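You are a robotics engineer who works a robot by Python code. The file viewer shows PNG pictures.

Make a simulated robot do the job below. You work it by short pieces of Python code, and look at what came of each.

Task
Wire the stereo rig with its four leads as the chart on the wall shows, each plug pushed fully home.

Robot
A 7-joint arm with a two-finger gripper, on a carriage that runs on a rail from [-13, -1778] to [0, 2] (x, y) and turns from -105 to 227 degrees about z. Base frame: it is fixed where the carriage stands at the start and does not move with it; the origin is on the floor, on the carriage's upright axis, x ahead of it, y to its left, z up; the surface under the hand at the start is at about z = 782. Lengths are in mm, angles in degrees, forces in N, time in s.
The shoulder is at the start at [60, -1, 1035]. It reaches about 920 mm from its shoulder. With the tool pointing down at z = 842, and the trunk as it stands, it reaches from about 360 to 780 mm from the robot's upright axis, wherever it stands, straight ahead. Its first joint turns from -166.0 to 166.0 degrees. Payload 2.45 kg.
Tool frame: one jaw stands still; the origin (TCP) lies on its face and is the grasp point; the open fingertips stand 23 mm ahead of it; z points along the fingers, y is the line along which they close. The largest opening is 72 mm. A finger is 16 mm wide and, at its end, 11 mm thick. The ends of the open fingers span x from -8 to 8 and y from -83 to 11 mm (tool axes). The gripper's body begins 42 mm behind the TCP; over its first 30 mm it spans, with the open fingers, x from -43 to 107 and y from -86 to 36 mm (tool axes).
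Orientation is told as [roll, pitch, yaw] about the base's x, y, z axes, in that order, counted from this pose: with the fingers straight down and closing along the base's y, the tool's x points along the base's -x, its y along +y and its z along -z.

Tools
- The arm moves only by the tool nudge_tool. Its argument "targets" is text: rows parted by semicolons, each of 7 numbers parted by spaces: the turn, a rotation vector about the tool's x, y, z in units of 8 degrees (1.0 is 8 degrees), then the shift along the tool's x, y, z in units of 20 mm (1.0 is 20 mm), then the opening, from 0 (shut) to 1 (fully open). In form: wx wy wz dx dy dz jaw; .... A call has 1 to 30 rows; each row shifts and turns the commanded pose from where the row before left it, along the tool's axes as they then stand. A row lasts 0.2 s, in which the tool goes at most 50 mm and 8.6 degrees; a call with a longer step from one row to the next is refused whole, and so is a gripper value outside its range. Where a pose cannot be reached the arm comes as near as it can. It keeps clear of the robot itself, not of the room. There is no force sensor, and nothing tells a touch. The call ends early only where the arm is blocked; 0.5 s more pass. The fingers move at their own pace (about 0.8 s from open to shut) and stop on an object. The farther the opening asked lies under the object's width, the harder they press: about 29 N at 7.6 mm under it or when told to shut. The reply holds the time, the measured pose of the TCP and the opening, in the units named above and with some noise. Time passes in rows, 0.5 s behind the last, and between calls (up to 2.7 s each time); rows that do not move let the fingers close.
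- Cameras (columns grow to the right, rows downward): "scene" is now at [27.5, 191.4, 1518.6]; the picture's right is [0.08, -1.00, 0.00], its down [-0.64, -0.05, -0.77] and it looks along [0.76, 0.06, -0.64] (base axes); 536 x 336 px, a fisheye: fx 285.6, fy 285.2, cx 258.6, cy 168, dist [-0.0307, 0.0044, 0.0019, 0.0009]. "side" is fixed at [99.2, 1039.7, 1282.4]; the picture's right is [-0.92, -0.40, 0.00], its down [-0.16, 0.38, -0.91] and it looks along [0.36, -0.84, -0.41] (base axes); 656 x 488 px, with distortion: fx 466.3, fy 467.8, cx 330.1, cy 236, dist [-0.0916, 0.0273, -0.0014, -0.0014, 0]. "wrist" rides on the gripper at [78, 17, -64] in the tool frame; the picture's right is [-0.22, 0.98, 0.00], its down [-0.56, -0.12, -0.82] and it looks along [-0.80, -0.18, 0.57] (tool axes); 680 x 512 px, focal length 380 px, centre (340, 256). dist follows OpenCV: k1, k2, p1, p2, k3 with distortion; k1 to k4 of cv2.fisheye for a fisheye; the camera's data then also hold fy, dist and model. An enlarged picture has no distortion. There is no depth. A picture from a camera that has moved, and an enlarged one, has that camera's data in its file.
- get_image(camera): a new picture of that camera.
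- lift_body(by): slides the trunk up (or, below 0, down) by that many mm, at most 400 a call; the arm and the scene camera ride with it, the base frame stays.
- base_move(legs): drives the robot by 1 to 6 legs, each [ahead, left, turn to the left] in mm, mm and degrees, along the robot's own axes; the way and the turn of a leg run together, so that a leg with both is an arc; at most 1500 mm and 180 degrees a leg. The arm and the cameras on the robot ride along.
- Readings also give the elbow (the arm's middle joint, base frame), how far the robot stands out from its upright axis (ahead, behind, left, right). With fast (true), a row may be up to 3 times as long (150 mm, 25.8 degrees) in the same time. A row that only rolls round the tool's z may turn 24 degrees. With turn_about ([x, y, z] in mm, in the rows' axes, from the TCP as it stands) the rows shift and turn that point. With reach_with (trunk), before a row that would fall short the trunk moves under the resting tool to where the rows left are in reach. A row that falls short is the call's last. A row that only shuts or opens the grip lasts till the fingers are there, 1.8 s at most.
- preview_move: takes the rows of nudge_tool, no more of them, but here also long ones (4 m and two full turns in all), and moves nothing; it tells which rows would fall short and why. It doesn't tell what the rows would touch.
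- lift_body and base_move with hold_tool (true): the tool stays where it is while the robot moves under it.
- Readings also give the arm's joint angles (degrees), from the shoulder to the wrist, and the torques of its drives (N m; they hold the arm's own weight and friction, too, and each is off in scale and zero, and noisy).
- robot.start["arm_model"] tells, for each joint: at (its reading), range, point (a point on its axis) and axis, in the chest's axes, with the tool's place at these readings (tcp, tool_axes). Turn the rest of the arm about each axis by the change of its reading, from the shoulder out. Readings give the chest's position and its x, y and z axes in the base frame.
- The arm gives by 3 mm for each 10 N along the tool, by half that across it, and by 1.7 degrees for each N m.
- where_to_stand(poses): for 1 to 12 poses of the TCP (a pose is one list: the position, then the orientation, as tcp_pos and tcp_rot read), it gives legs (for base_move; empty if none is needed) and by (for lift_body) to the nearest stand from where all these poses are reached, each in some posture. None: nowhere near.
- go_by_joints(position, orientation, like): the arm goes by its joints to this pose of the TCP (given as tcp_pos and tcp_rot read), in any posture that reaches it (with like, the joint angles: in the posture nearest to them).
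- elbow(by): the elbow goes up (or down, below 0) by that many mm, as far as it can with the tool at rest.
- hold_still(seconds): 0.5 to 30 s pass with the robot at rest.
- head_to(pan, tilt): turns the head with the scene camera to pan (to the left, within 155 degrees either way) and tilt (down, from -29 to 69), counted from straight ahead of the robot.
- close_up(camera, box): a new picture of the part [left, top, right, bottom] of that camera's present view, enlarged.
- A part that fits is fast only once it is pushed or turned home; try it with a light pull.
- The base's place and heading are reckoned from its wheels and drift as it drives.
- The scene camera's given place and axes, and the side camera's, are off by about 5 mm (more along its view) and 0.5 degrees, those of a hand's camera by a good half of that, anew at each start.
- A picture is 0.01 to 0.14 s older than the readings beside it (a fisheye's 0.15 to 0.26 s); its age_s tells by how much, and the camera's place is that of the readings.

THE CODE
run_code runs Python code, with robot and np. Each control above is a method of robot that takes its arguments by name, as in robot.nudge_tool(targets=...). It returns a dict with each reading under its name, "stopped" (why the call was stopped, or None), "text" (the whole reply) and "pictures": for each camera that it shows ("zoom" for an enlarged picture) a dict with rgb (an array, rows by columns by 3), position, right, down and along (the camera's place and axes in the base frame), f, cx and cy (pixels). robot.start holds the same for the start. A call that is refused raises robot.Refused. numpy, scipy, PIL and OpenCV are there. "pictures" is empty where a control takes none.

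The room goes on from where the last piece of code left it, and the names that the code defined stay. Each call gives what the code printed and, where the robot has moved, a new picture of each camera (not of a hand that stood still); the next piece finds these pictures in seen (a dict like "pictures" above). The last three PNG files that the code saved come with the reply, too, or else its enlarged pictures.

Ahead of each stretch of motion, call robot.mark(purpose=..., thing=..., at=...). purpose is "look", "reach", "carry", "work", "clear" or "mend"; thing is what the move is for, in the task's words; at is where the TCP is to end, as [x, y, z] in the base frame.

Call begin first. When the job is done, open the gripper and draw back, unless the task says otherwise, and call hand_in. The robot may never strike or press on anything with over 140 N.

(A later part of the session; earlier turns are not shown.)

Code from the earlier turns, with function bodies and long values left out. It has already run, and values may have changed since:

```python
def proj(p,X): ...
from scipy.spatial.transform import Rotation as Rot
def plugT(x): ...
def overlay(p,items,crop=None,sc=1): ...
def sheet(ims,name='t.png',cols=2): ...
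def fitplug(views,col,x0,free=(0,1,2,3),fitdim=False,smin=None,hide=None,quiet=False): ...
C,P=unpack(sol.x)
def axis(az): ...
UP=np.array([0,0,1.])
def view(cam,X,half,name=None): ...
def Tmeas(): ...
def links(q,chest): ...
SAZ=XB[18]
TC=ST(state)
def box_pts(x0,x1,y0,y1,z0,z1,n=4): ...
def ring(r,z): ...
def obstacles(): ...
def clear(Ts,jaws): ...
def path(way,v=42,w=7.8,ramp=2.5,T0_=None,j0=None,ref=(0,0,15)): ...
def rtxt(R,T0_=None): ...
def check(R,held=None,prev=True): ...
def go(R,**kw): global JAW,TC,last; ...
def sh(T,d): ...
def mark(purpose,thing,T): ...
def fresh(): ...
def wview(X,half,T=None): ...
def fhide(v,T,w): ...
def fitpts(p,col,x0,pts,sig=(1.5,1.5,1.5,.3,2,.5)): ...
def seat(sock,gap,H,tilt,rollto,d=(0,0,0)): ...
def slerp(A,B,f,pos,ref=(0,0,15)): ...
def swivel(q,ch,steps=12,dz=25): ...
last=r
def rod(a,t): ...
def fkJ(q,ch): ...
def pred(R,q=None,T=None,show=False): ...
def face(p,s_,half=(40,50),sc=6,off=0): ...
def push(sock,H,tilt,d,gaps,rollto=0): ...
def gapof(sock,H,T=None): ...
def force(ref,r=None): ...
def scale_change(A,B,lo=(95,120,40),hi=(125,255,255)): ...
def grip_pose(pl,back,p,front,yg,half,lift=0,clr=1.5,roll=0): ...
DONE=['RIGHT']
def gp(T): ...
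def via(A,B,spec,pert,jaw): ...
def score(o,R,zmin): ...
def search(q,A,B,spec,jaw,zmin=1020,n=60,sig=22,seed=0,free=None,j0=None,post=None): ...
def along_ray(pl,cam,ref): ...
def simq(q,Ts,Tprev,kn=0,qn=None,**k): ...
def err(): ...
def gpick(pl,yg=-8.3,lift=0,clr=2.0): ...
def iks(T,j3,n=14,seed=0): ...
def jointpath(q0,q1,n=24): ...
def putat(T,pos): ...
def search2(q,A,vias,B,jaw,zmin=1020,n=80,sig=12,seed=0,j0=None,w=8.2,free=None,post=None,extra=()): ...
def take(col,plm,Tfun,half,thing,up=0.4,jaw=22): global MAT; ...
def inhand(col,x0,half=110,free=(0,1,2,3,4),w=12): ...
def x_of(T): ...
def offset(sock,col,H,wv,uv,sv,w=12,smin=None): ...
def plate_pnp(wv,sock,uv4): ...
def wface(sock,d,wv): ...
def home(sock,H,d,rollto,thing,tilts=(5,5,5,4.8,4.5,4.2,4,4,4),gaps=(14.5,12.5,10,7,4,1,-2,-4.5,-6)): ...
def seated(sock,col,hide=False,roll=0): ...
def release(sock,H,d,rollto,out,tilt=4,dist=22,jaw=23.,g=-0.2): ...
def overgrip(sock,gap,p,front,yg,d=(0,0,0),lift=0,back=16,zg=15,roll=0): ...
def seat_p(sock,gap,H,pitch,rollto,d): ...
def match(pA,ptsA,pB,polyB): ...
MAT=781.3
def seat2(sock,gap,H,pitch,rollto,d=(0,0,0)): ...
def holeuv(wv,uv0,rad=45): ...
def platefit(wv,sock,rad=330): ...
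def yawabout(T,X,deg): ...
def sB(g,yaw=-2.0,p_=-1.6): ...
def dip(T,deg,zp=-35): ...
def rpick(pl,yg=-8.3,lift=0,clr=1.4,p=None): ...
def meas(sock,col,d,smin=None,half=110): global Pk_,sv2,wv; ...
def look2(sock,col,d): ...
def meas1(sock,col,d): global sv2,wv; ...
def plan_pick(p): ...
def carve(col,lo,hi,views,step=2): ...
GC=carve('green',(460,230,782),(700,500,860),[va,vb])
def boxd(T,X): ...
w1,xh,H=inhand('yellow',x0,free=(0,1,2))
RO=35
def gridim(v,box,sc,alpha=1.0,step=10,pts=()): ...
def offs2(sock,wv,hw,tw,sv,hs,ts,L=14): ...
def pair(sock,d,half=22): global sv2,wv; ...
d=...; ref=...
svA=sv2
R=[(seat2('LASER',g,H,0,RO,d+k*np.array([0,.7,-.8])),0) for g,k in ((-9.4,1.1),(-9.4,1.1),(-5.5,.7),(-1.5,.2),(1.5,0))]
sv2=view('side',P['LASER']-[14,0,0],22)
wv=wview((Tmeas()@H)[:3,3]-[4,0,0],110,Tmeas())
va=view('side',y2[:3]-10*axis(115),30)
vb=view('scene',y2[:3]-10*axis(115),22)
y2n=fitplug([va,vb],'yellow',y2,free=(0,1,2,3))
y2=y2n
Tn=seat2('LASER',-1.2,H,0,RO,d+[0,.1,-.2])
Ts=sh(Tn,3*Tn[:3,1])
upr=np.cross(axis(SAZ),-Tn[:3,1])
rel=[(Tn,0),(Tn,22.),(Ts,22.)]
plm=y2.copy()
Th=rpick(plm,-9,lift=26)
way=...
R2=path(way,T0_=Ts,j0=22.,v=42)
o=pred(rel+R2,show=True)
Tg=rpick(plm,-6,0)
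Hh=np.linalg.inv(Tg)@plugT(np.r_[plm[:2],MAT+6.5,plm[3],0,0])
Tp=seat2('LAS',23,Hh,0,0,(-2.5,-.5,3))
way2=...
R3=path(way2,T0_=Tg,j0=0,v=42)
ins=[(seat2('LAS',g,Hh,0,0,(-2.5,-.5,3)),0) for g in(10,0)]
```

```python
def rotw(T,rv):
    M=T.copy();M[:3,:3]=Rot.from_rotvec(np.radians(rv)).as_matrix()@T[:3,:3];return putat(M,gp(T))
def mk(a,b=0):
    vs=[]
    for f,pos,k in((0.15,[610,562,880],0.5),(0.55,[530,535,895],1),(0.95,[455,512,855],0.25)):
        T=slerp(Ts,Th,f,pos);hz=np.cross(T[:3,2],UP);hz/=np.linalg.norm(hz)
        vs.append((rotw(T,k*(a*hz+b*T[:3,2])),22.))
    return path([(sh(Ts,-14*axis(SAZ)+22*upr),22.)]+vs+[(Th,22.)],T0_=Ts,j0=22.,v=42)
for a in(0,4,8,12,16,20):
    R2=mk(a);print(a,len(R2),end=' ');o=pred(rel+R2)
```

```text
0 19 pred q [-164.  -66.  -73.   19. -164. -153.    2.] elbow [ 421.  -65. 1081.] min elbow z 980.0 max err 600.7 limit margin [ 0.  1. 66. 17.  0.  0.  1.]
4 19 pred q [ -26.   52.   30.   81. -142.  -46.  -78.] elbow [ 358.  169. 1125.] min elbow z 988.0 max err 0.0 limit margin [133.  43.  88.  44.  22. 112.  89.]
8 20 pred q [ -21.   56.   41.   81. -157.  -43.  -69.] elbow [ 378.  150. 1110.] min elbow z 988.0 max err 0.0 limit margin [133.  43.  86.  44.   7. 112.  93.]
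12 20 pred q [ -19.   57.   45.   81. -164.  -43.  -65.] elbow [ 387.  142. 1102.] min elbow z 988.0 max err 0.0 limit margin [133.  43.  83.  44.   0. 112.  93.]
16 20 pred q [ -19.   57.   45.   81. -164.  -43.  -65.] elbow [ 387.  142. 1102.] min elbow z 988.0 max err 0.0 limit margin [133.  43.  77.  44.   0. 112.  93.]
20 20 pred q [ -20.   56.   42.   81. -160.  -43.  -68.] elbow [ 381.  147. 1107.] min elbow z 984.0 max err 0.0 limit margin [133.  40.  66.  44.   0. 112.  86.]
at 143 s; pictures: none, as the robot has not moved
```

```python
R2=mk(8);check(rel+R2);o=pred(rel+R2,show=True);print(min(min(boxd(T,GC[GC[:,0]>490]).values()) for T,_ in R2))
for a in(2,3,6): print(a,end=' ');pred(rel+mk(a))
o3=pred([(Tg,0)]+R3+ins,q=o[-1,:7],T=Th,show=True)
```

```text
23 rows
near: {'fing-LASER': (7.6, 1), 'fing-plugLASER': (0.0, 0)}
every row is in reach
[[ -31.   75.   55.   46. -121.   50.  -79.  386.  229.  988.    0.]
 [ -31.   75.   55.   46. -121.   50.  -79.  386.  229.  988.    0.]
 [ -30.   75.   55.   47. -121.   49.  -78.  388.  227.  990.    0.]
 [ -29.   73.   54.   50. -122.   50.  -77.  390.  220.  999.    0.]
 [ -27.   70.   54.   57. -124.   52.  -73.  392.  204. 1024.    0.]
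 [ -24.   66.   54.   67. -129.   49.  -68.  394.  181. 1051.    0.]
 [ -21.   63.   55.   74. -134.   45.  -65.  396.  164. 1066.    0.]
 [ -18.   62.   57.   79. -139.   41.  -64.  399.  146. 1076.    0.]
 [ -16.   61.   58.   83. -142.   37.  -64.  403.  129. 1083.    0.]
 [ -13.   61.   59.   86. -144.   32.  -65.  406.  114. 1087.    0.]
 [ -11.   60.   60.   88. -146.   26.  -67.  409.  100. 1090.    0.]
 [  -9.   60.   61.   90. -146.   19.  -69.  410.   89. 1094.    0.]
 [  -8.   59.   60.   91. -146.   12.  -71.  408.   81. 1100.    0.]
 [  -7.   57.   59.   91. -145.    5.  -72.  405.   77. 1108.    0.]
 [  -8.   55.   56.   91. -145.   -2.  -72.  399.   77. 1116.    0.]
 [  -8.   54.   54.   91. -146.  -10.  -72.  394.   80. 1124.    0.]
 [ -10.   53.   51.   89. -147.  -18.  -71.  389.   85. 1129.    0.]
 [ -11.   52.   49.   88. -149.  -25.  -70.  385.   92. 1132.    0.]
 [ -12.   52.   47.   87. -150.  -32.  -70.  382.   99. 1133.    0.]
 [ -14.   52.   45.   85. -152.  -38.  -69.  380.  109. 1132.    0.]
 [ -17.   53.   43.   84. -155.  -42.  -69.  378.  125. 1126.    0.]
 [ -20.   55.   41.   81. -157.  -43.  -69.  379.  143. 1114.    0.]
 [ -21.   56.   41.   81. -157.  -43.  -69.  378.  150. 1110.    0.]]
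pred q [ -21.   56.   41.   81. -157.  -43.  -69.] elbow [ 378.  150. 1110.] min elbow z 988.0 max err 0.0 limit margin [133.  43.  86.  44.   7. 112.  93.]
72.5
2 pred q [ -31.   51.   22.   81. -132.  -49.  -84.] elbow [ 342.  185. 1133.] min elbow z 988.0 max err 0.0 limit margin [133.  43.  88.  44.  32. 112.  79.]
3 pred q [ -28.   52.   27.   81. -138.  -47.  -81.] elbow [ 351.  176. 1129.] min elbow z 988.0 max err 0.0 limit margin [133.  43.  88.  44.  26. 112.  84.]
6 pred q [ -23.   54.   36.   81. -151.  -44.  -74.] elbow [ 369.  158. 1117.] min elbow z 988.0 max err 0.0 limit margin [133.  43.  88.  44.  13. 112.  93.]
[[ -21.   58.   41.   82. -158.  -40.  -72.  385.  152. 1097.    0.]
 [ -21.   57.   41.   82. -158.  -40.  -71.  383.  150. 1103.    0.]
 [ -20.   53.   41.   84. -157.  -40.  -69.  373.  143. 1123.    0.]
 [ -18.   47.   40.   91. -155.  -33.  -67.  356.  122. 1157.    0.]
 [ -15.   42.   41.   98. -154.  -26.  -66.  339.  100. 1184.    0.]
 [ -12.   38.   41.  104. -152.  -19.  -65.  321.   80. 1207.    0.]
 [  -9.   34.   42.  110. -150.  -13.  -64.  303.   63. 1225.    0.]
 [  -6.   30.   42.  115. -148.   -7.  -63.  286.   50. 1240.    0.]
 [  -4.   27.   42.  119. -146.   -3.  -61.  270.   39. 1251.    0.]
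 [  -2.   25.   41.  122. -144.    1.  -60.  255.   32. 1260.    0.]
 [  -2.   22.   38.  124. -142.    4.  -58.  242.   30. 1268.    0.]
 [  -4.   20.   33.  125. -139.    6.  -56.  230.   33. 1273.    0.]
 [  -9.   19.   26.  125. -134.    8.  -56.  221.   42. 1276.    0.]
 [ -16.   19.   16.  124. -127.    9.  -58.  217.   56. 1276.    0.]
 [ -23.   20.    7.  122. -118.   10.  -61.  220.   72. 1272.    0.]
 [ -28.   23.   -1.  119. -107.   12.  -67.  230.   90. 1263.    0.]
 [ -30.   27.   -5.  114.  -95.   14.  -74.  251.  106. 1248.    0.]
 [ -28.   32.   -5.  108.  -91.   16.  -78.  281.  115. 1226.    0.]
 [ -28.   36.   -5.  105.  -91.   15.  -77.  299.  121. 1211.    0.]
 [ -27.   37.   -5.  104.  -91.   15.  -77.  305.  123. 1206.    0.]
 [ -26.   38.   -4.  101.  -86.   16.  -83.  313.  119. 1200.    0.]
 [ -24.   39.   -2.   99.  -83.   17.  -87.  321.  115. 1196.    0.]]
pred q [-24.  39.  -2.  99. -83.  17. -87.] elbow [ 321.  115. 1196.] min elbow z 1097.0 max err 0.0 limit margin [134.  60. 105.  22.   6. 124.  85.]
at 143 s; pictures: scene, wrist, side
```

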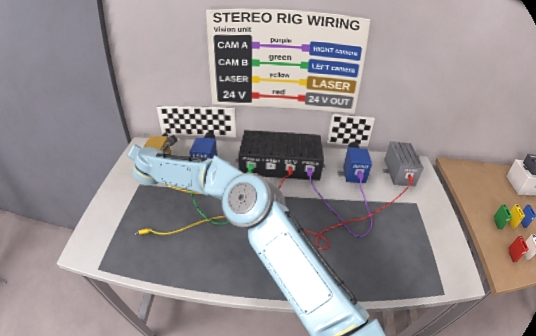

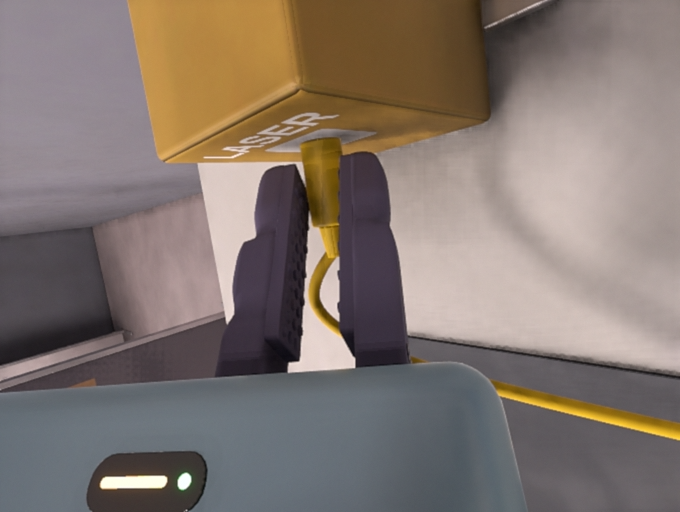

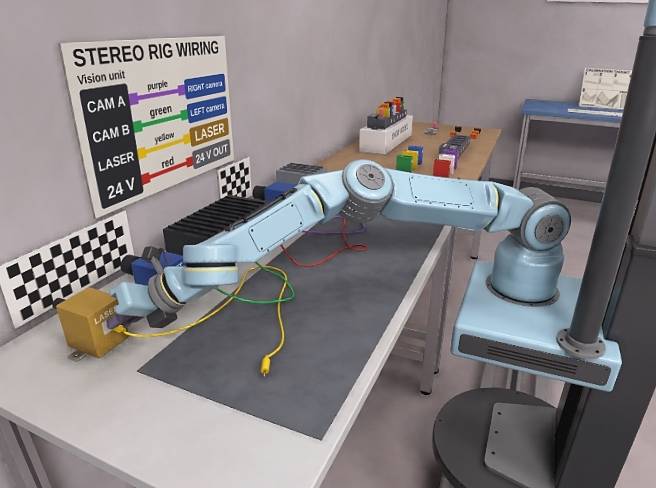

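```python
R2=mk(7.5)
mark('clear','yellow lead, first plug',R2[1][0]);go(rel)
mark('reach','yellow lead, second plug',Th);go(R2);fresh()
Tm=Tmeas();wr=wview(y2[:3]-8*axis(plm[3]),110,Tm)
yw=fitplug([wr],'yellow',np.r_[y2[:4],0,0],free=(0,1,2,3),hide=[fhide(wr,Tm,22)])
sv2=view('side',P['LASER']-[14,0,0],22)
sheet([overlay(wr,[('yellow',yw)]),overlay(sv2,[('yellow',np.r_[P['LASER']+[.5,0,0],SAZ,0,0])])])
```

```text
3 rows; t 143.7 stopped None | cmd [669.95 577.15 838.33] 
  err [2.15 1.65 0.97] [-0.04 -0.13 -0.27] grip 21.4 q [-30.2, 74.5, 54.2, 47.4, -121.8, 49.7, -77.1] 
  tau [0.34, -30.03, 6.1, -5.91, -0.82, -0.56, 0.14] chest 903.9
   ["joints allow a turn about the tool's z of: [270.0, -100.0]"]
20 rows; t 148.1 stopped None | cmd [444.77 523.85 831.15] 
  err [ 2.03  2.25 -0.25] [-0.24  0.05 -0.31] grip 21.4 q [-27.0, 52.0, 29.2, 81.0, -141.1, -45.8, -78.8] 
  tau [0.24, -24.89, 4.92, -6.74, 0.46, 0.14, 0.16] chest 903.6
   ["joints allow a turn about the tool's z of: [260.0, -100.0]"]
yellow [426.2  547.6  789.77 114.87   0.     0.  ]  med res 0.04
at 148 s; pictures: scene, wrist, side, t.png
```

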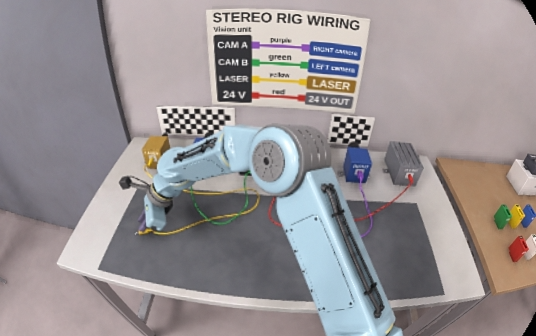

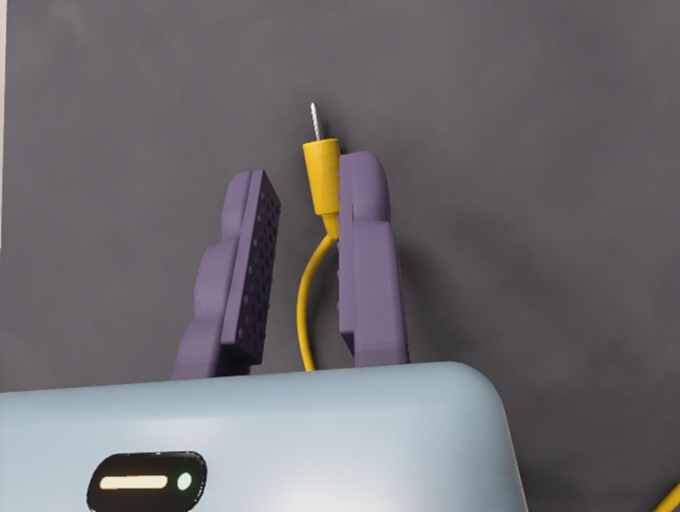

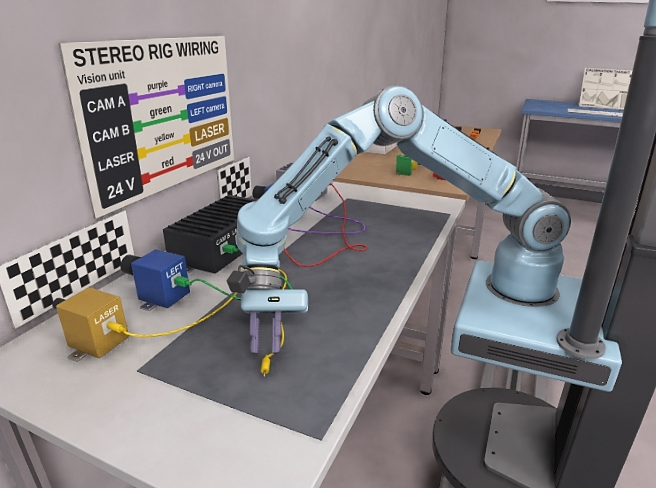

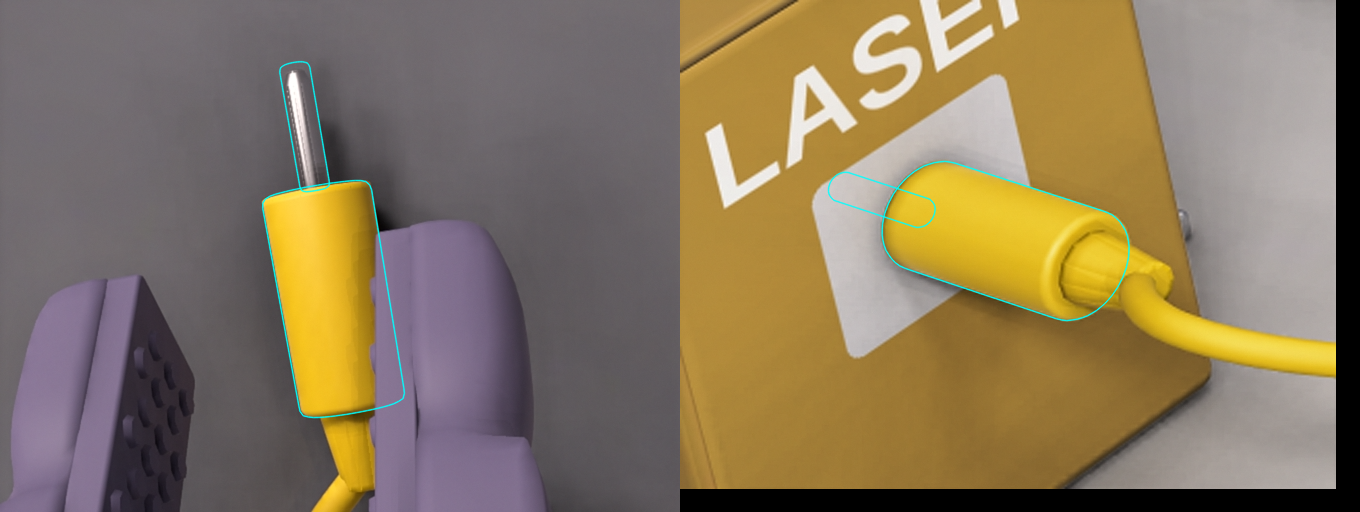

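```python
yw_=yw.copy();yw_[:3]+=err()-[2.0,2.4,-0.2]
take('yellow',yw_,lambda pl,l:rpick(pl,-8.3 if l==0 else -9,lift=l),6.5,'yellow lead, second plug',up=-0.9)
Tm=Tmeas();x0=yw.copy();x0[3]=np.degrees(np.arctan2(Tm[1,0],Tm[0,0]))
w1,xh,H=inhand('yellow',x0,free=(0,1,2));print(H.round(2))
sv=view('side',yw[:3],40)
sheet([overlay(w1,[('yellow',xh)]),sv['rgb']])
Tg=TC.copy();d=np.array([-2.5,-.5,3.]);Tp=seat2('LAS',23,H,0,0,d)
way2=[(slerp(Tg,Tp,0.03,gp(Tg)+[0,-5,35]),0),(slerp(Tg,Tp,0.3,[440,420,885]),0),(slerp(Tg,Tp,0.7,[500,265,900]),0),(slerp(Tg,Tp,0.97,[605,205,872]),0),(Tp,0)]
R3=path(way2,v=40);ins=[(seat2('LAS',g,H,0,0,d),0) for g in(10,0)]
o3=pred(R3+ins,show=True);clear([T for T,_ in R3+ins],[12]*30)
```

```text
6 rows; t 150.1 stopped None | cmd [442.85 524.7  806.42] 
  err [ 2.35  1.8  -0.52] [-0.24  0.05 -0.33] grip 11.7 q [-27.9, 53.7, 27.7, 81.9, -139.1, -43.5, -83.1] 
  tau [0.17, -24.87, 4.78, -6.92, 0.4, -0.01, 0.19] chest 903.4
   ["joints allow a turn about the tool's z of: [270.0, -100.0]"]
yellow [428.87 548.65 789.88 114.4    0.     0.  ]  med res 0.02
[[ 0.75  0.    0.67  9.39]
 [ 0.   -1.   -0.   -5.62]
 [ 0.67  0.   -0.75 29.9 ]
 [ 0.    0.    0.    1.  ]]
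[[ -28.   53.   28.   82. -139.  -44.  -82.  356.  176. 1121.    0.]
 [ -28.   50.   28.   84. -138.  -43.  -80.  346.  169. 1139.    0.]
 [ -26.   44.   28.   90. -136.  -37.  -79.  329.  148. 1172.    0.]
 [ -23.   39.   28.   98. -133.  -30.  -80.  313.  125. 1197.    0.]
 [ -19.   35.   30.  104. -130.  -24.  -81.  297.  103. 1218.    0.]
 [ -16.   31.   32.  110. -127.  -17.  -83.  283.   83. 1235.    0.]
 [ -11.   28.   35.  116. -123.  -11.  -84.  271.   64. 1246.    0.]
 [  -6.   26.   39.  119. -120.   -4.  -86.  263.   45. 1254.    0.]
 [  -0.   25.   43.  122. -119.    2.  -86.  257.   28. 1259.    0.]
 [   3.   24.   45.  124. -119.    7.  -84.  251.   16. 1263.    0.]
 [   5.   23.   45.  125. -118.   11.  -82.  245.   10. 1267.    0.]
 [   5.   22.   43.  125. -116.   15.  -81.  241.   10. 1268.    0.]
 [   4.   23.   41.  124. -112.   19.  -81.  244.   13. 1267.    0.]
 [   2.   24.   38.  122. -110.   24.  -81.  254.   16. 1261.    0.]
 [   1.   27.   36.  119. -107.   29.  -82.  271.   20. 1252.    0.]
 [  -1.   31.   33.  114. -105.   34.  -83.  295.   25. 1236.    0.]
 [  -2.   36.   31.  108. -105.   36.  -84.  323.   30. 1213.    0.]
 [  -3.   39.   30.  105. -106.   37.  -84.  340.   33. 1198.    0.]
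 [  -3.   40.   30.  104. -107.   37.  -84.  345.   33. 1193.    0.]
 [  -3.   41.   30.  101. -105.   36.  -87.  351.   33. 1187.    0.]
 [  -3.   42.   29.   99. -103.   36.  -89.  356.   33. 1182.    0.]]
pred q [  -3.   42.   29.   99. -103.   36.  -89.] elbow [ 356.   33. 1182.] min elbow z 1121.0 max err 0.0 limit margin [136.  65. 102.  22.  25. 120.  83.]
near: {'fing-table': (10.6, 0), 'fing-VU': (7.0, 20)}
at 150 s; pictures: scene, wrist, side, t.png
```

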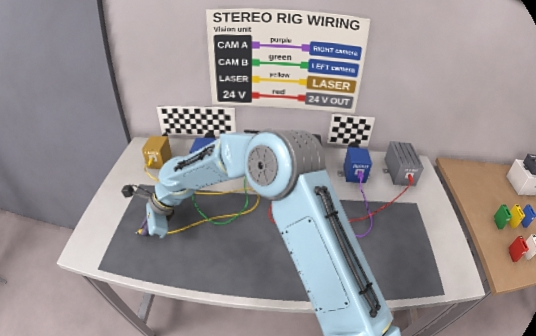

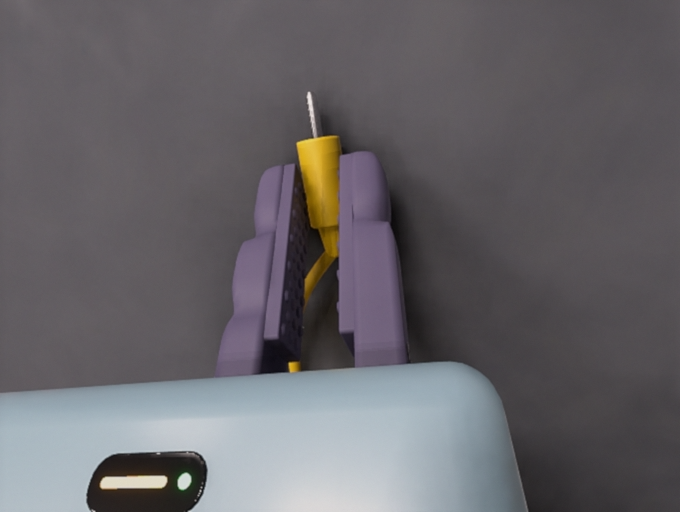

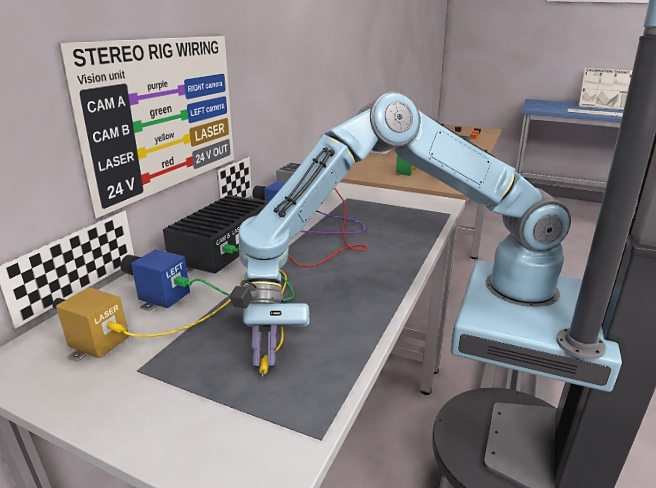

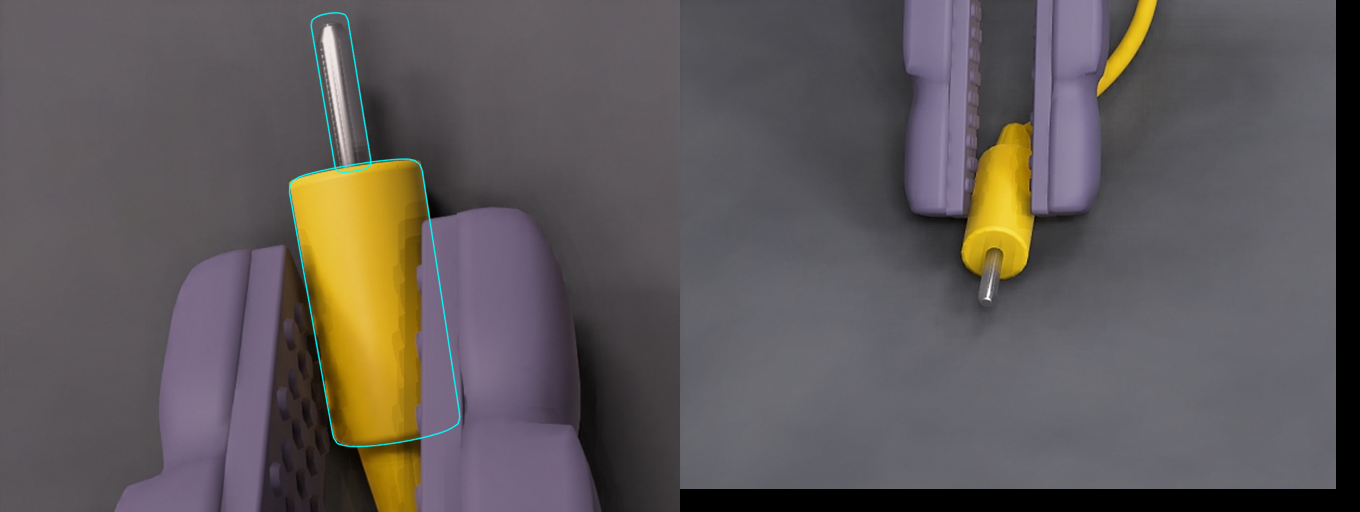

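```python
print(robot.preview_move(targets=rtxt(R3))['text'])
mark('carry','yellow lead, second plug',Tp);go(R3);fresh()
Tm=Tmeas();Q=Tm@H
sv2=view('side',P['LAS']-[14,0,0],18)
wv=wview(P['LAS']-[14,0,0],90,TC)
hs=proj(sv2,P['LAS']).astype(int);hw=proj(wv,P['LAS']+d).astype(int);print(hs,hw)
sheet([overlay(wv,[('yellow',TC@H)]),overlay(sv2,[('yellow',Q)]),gridim(wv,(hw[0]-70,hw[1]-20,hw[0]+70,hw[1]+150),3.8,1.3),gridim(sv2,(hs[0]-30,hs[1]-50,hs[0]+100,hs[1]+80),5,1.3)])
```

```text
every row is in reach
19 rows; t 154.3 stopped None | cmd [644.54 200.61 845.51] 
  err [ 2.46  0.09 -0.51] [-0.37  0.2  -0.02] grip 11.7 q [-1.4, 40.7, 32.0, 103.8, -107.1, 38.7, -85.3] 
  tau [0.59, -20.3, 3.73, -6.12, -0.62, -0.2, 0.13] chest 904.0
   ["joints allow a turn about the tool's z of: [310.0, -90.0]"]
[259 232] [308  89]
at 155 s; pictures: scene, wrist, side, t.png
```

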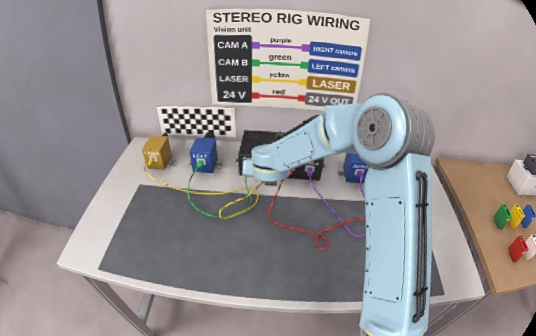

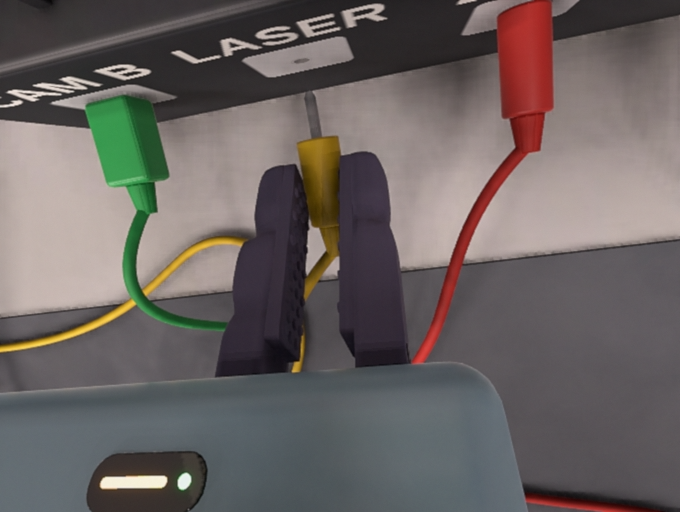

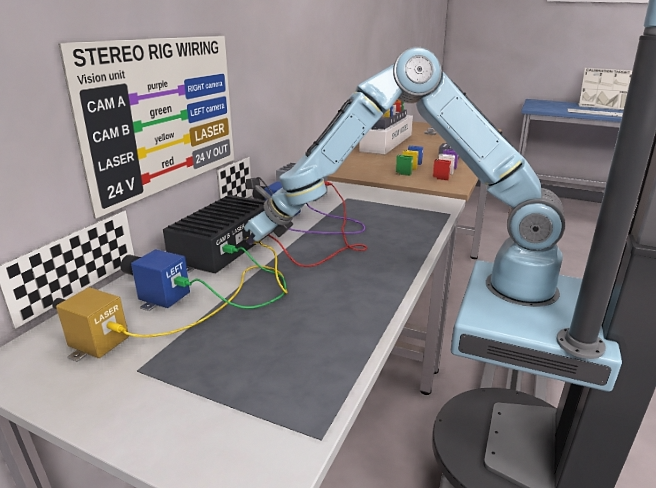

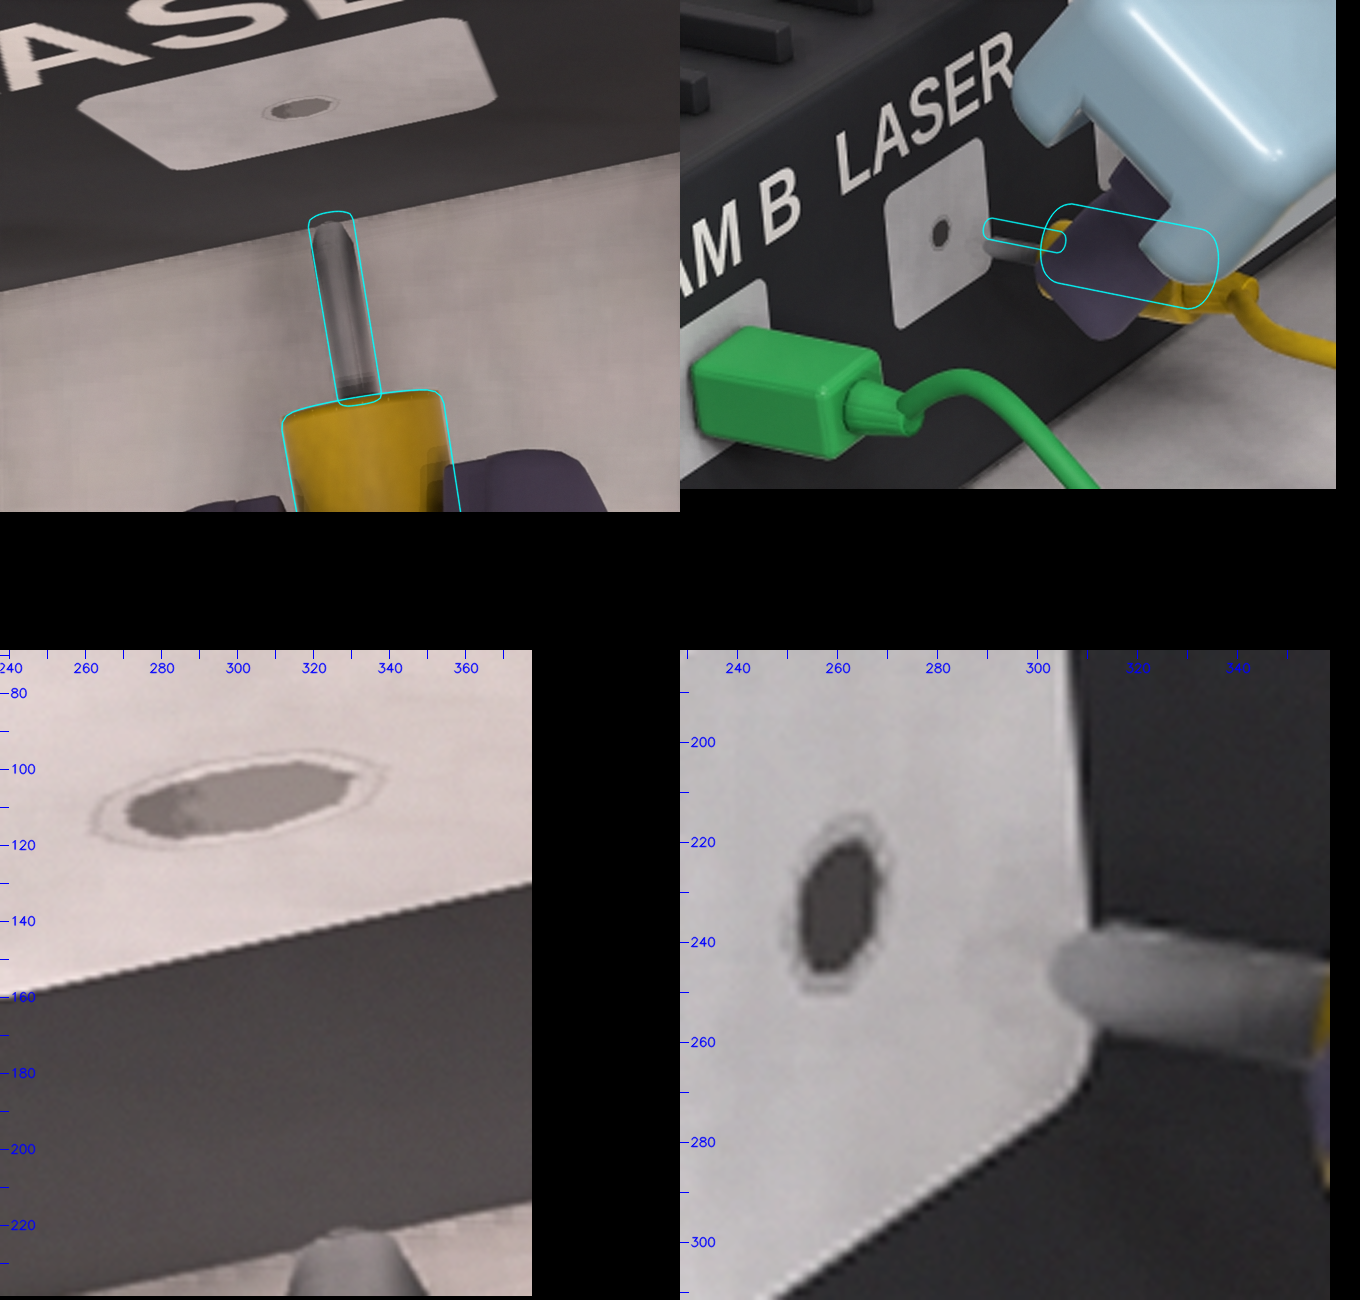

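```python
d2=offs2('LAS',wv,(300.7,108.2),(329.5,223.5),sv2,(260.3,232.8),(305.5,245.5))
d=d2.copy();T1=seat2('LAS',16.8,H,0,0,d);R=path([(T1,0)],v=8,ramp=1.5)
mark('carry','yellow lead, second plug',T1);go(R);fresh();pair('LAS',d,18)
```

```text
tip model miss [-0.57  0.1  -0.1 ] hole-tip (along,left,up) [8.13 0.53 1.  ] res px [-1.  -0.3] d [-3.36  0.04  4.  ] d meas [-0.9   0.12  3.49]
3 rows; t 155.3 stopped None | cmd [649.88 201.1  846.51] 
  err [ 0.12  1.   -1.31] [-0.37  0.2  -0.02] grip 11.7 q [-1.5, 41.0, 31.9, 103.0, -106.4, 38.6, -86.3] 
  tau [0.04, -21.56, 3.5, -6.58, -0.61, -0.19, 0.2] chest 904.0
   ["joints allow a turn about the tool's z of: [310.0, -90.0]"]
hole exp [325.23 175.99] [259 232]
at 155 s; pictures: scene, wrist, side, t.png
```

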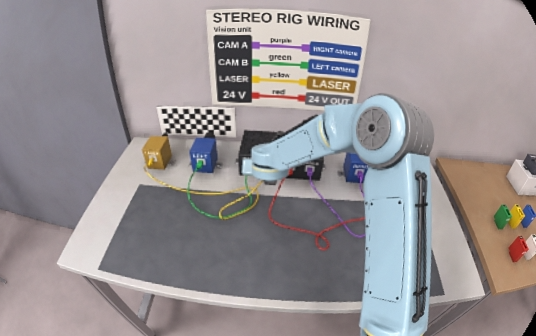

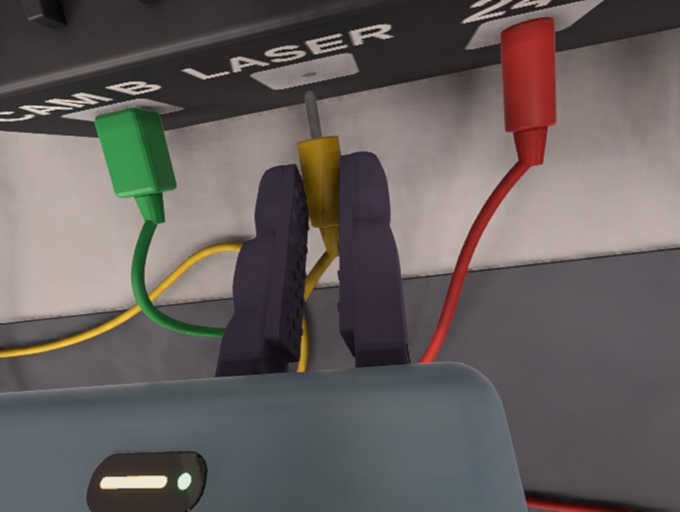

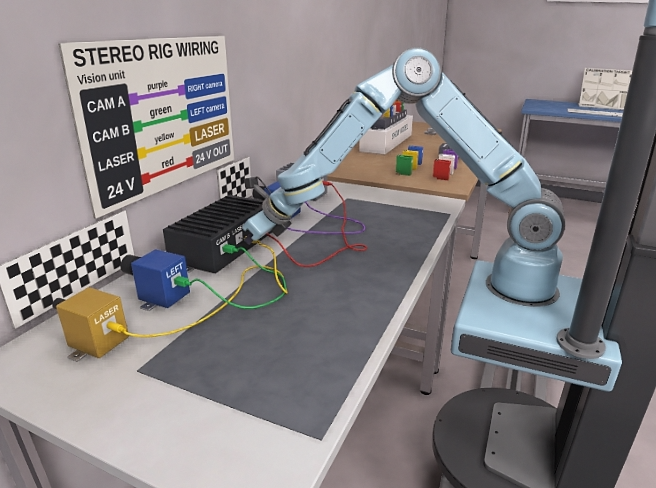

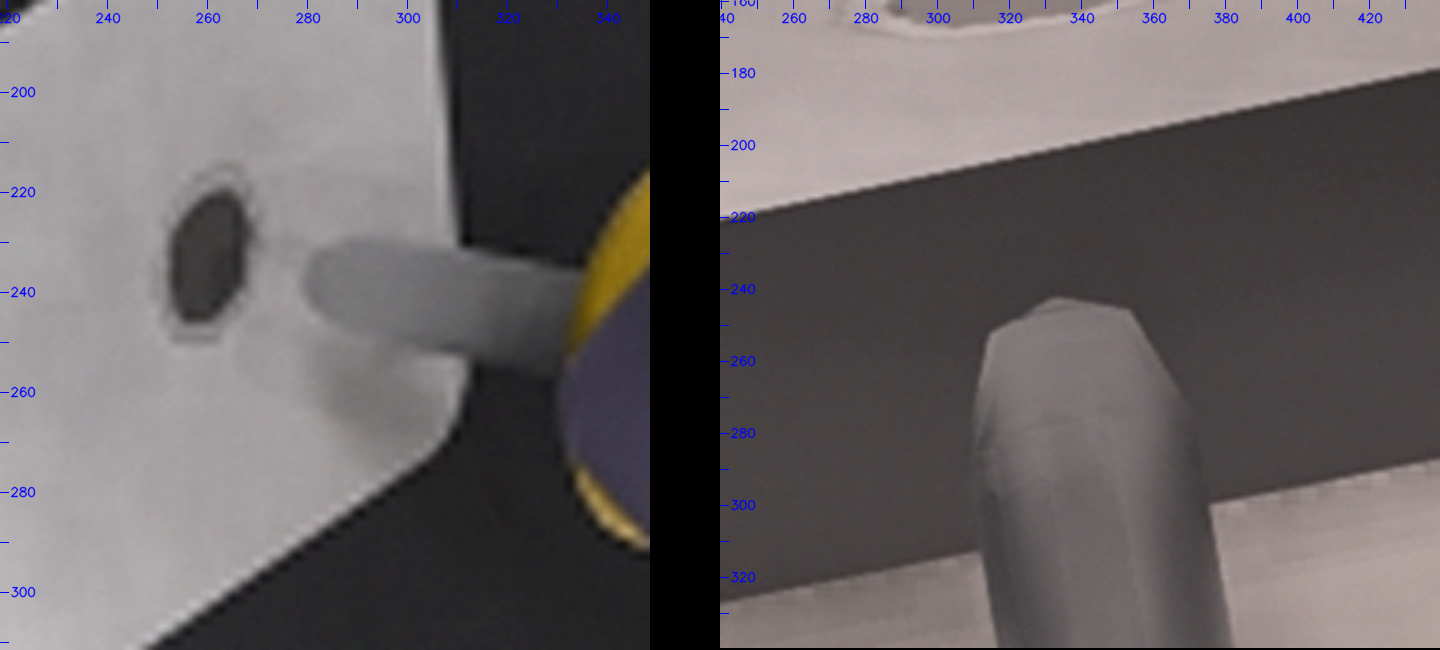

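```python
sheet([gridim(wv,(240,110,440,290),4,1.3)],cols=1)
```

```text
at 155 s; pictures: t.png
```

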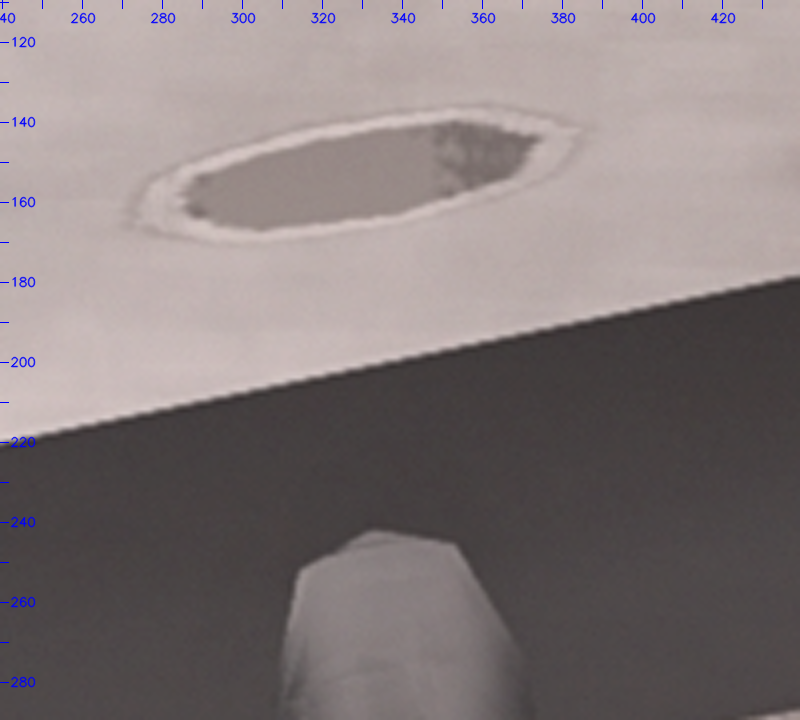

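```python
d2=offs2('LAS',wv,(328.5,153.3),(334.5,248),sv2,(260.3,232.8),(282.5,238))
if np.abs((d2-d)[1:]).max()<1.2:
    ref=last;d=d2.copy()
    R=[(seat2('LAS',g,H,0,0,d),0) for g in (16,14,12,9.5,7,4.5)]
    mark('work','yellow lead, second plug',seat2('LAS',0,H,0,0,d));go(R);fresh()
    print(force(ref).round(1),gapof('LAS',H));look2('LAS','yellow',d)
```

```text
tip model miss [-0.61  0.16 -0.09] hole-tip (along,left,up) [ 4.47 -0.48 -0.07] res px [-1.1 -0.3] d [-1.7  -0.46  3.93] d meas [-1.58  0.54  2.62]
6 rows; t 156.7 stopped None | cmd [663.84 200.49 846.44] 
  err [-1.44 -0.19  0.16] [ 0.08  0.2  -0.02] grip 11.7 q [-1.3, 42.1, 31.7, 100.6, -104.8, 37.8, -88.4] 
  tau [0.11, -22.63, 4.05, -8.53, -0.95, -0.29, 0.09] chest 904.0
   ["joints allow a turn about the tool's z of: [310.0, -90.0]"]
[3.8 1.4 1.3] [ 7.69 -0.67  4.  ]
LAS gap 5.95 dz 0.14 pitch -0.3
at 157 s; pictures: scene, wrist, side, t.png
```

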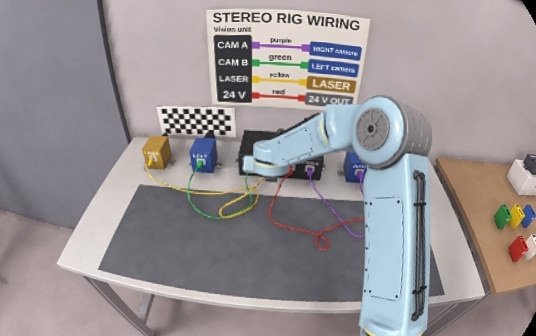

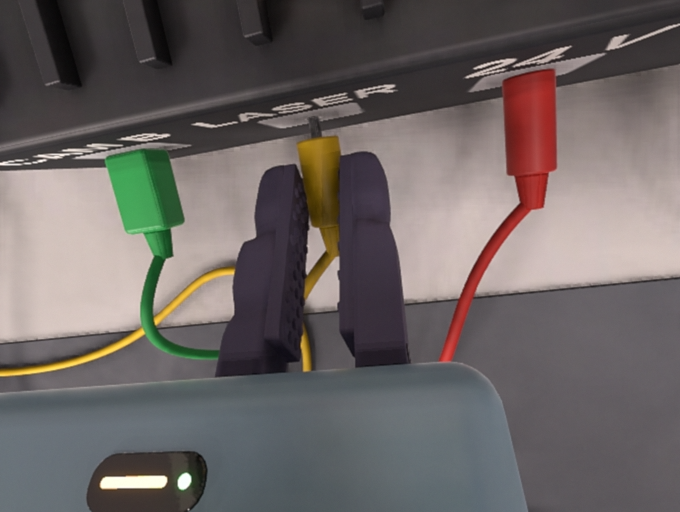

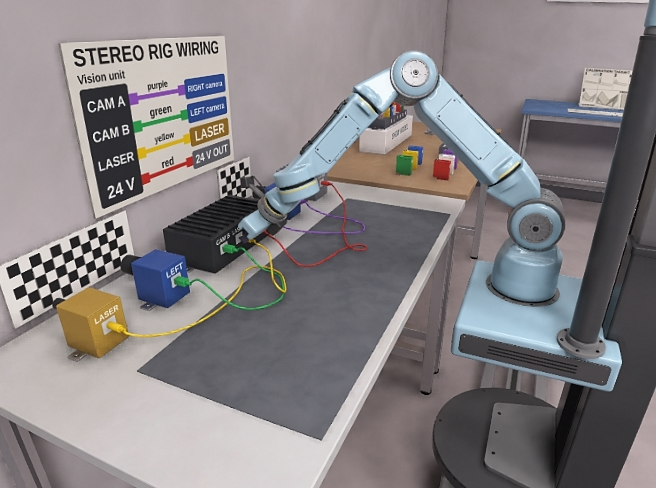

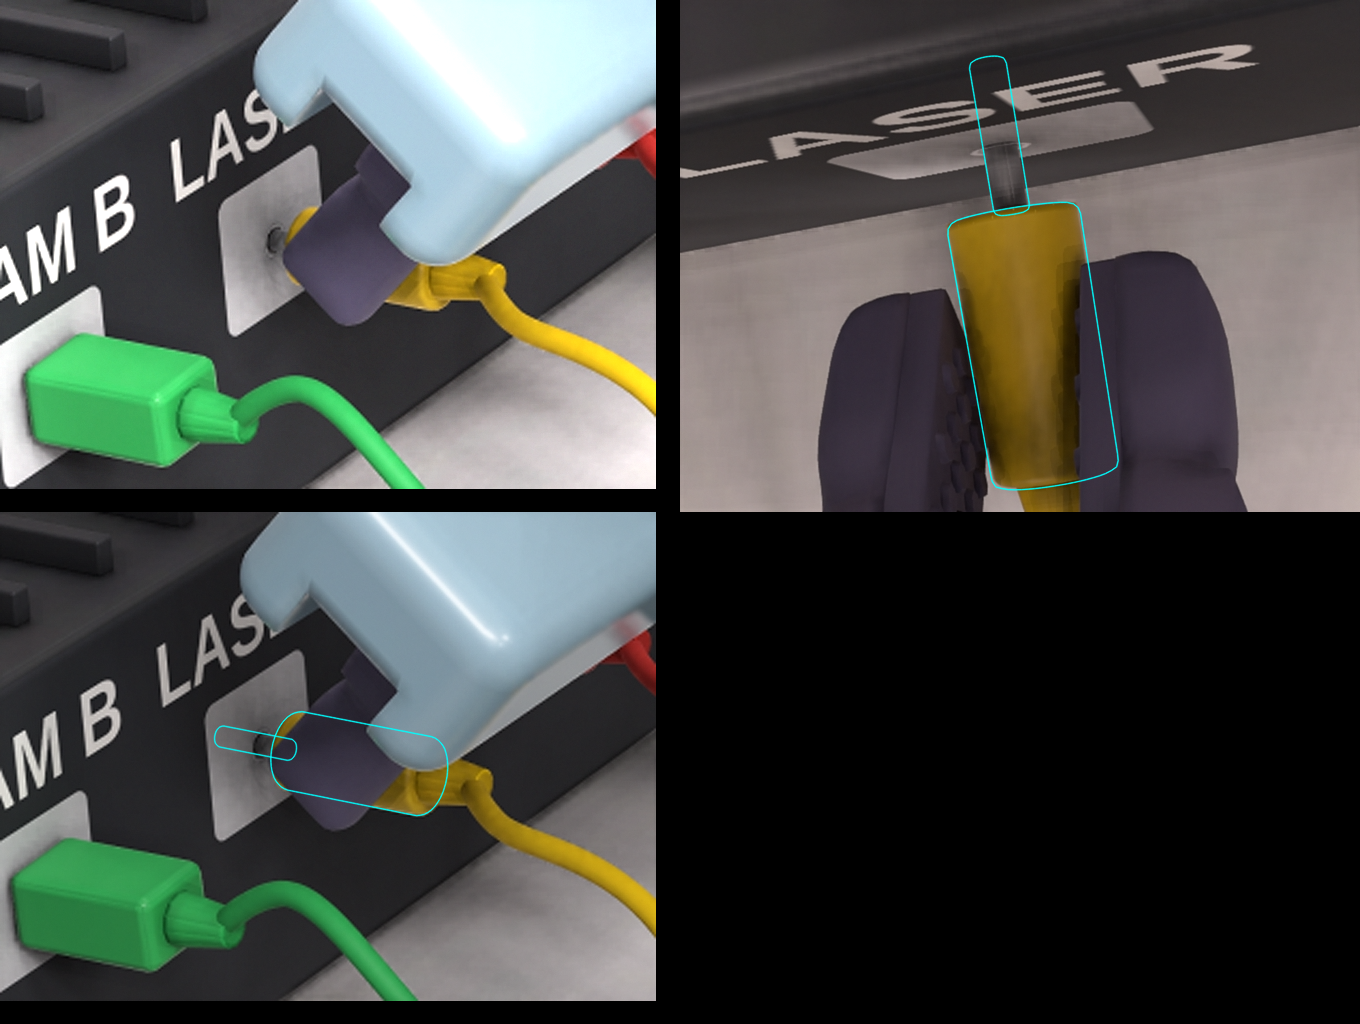

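```python
R=[(seat2('LAS',g,H,0,0,d+[0,0,dz]),0) for g,dz in ((2,-.1),(-1,-.3),(-4,-.6),(-7,-.9),(-9,-1.1))]
go(R);fresh()
print(force(ref).round(1),gapof('LAS',H));look2('LAS','yellow',d)
```

```text
5 rows; t 157.8 stopped None | cmd [677.34 200.37 845.34] 
  err [-7.54  0.23  0.86] [0.08 0.8  0.17] grip 11.7 q [-1.3, 43.0, 31.6, 98.6, -102.1, 37.7, -91.8] 
  tau [2.41, -22.02, 2.27, -15.48, -2.43, -1.08, 0.15] chest 904.4
   ["joints allow a turn about the tool's z of: [310.0, -80.0]"]
[26.1  5.4 -2.8] [ 0.48 -0.21  3.32]
LAS gap -0.3 dz 0.6 pitch 1.0
at 158 s; pictures: scene, wrist, side, t.png
```

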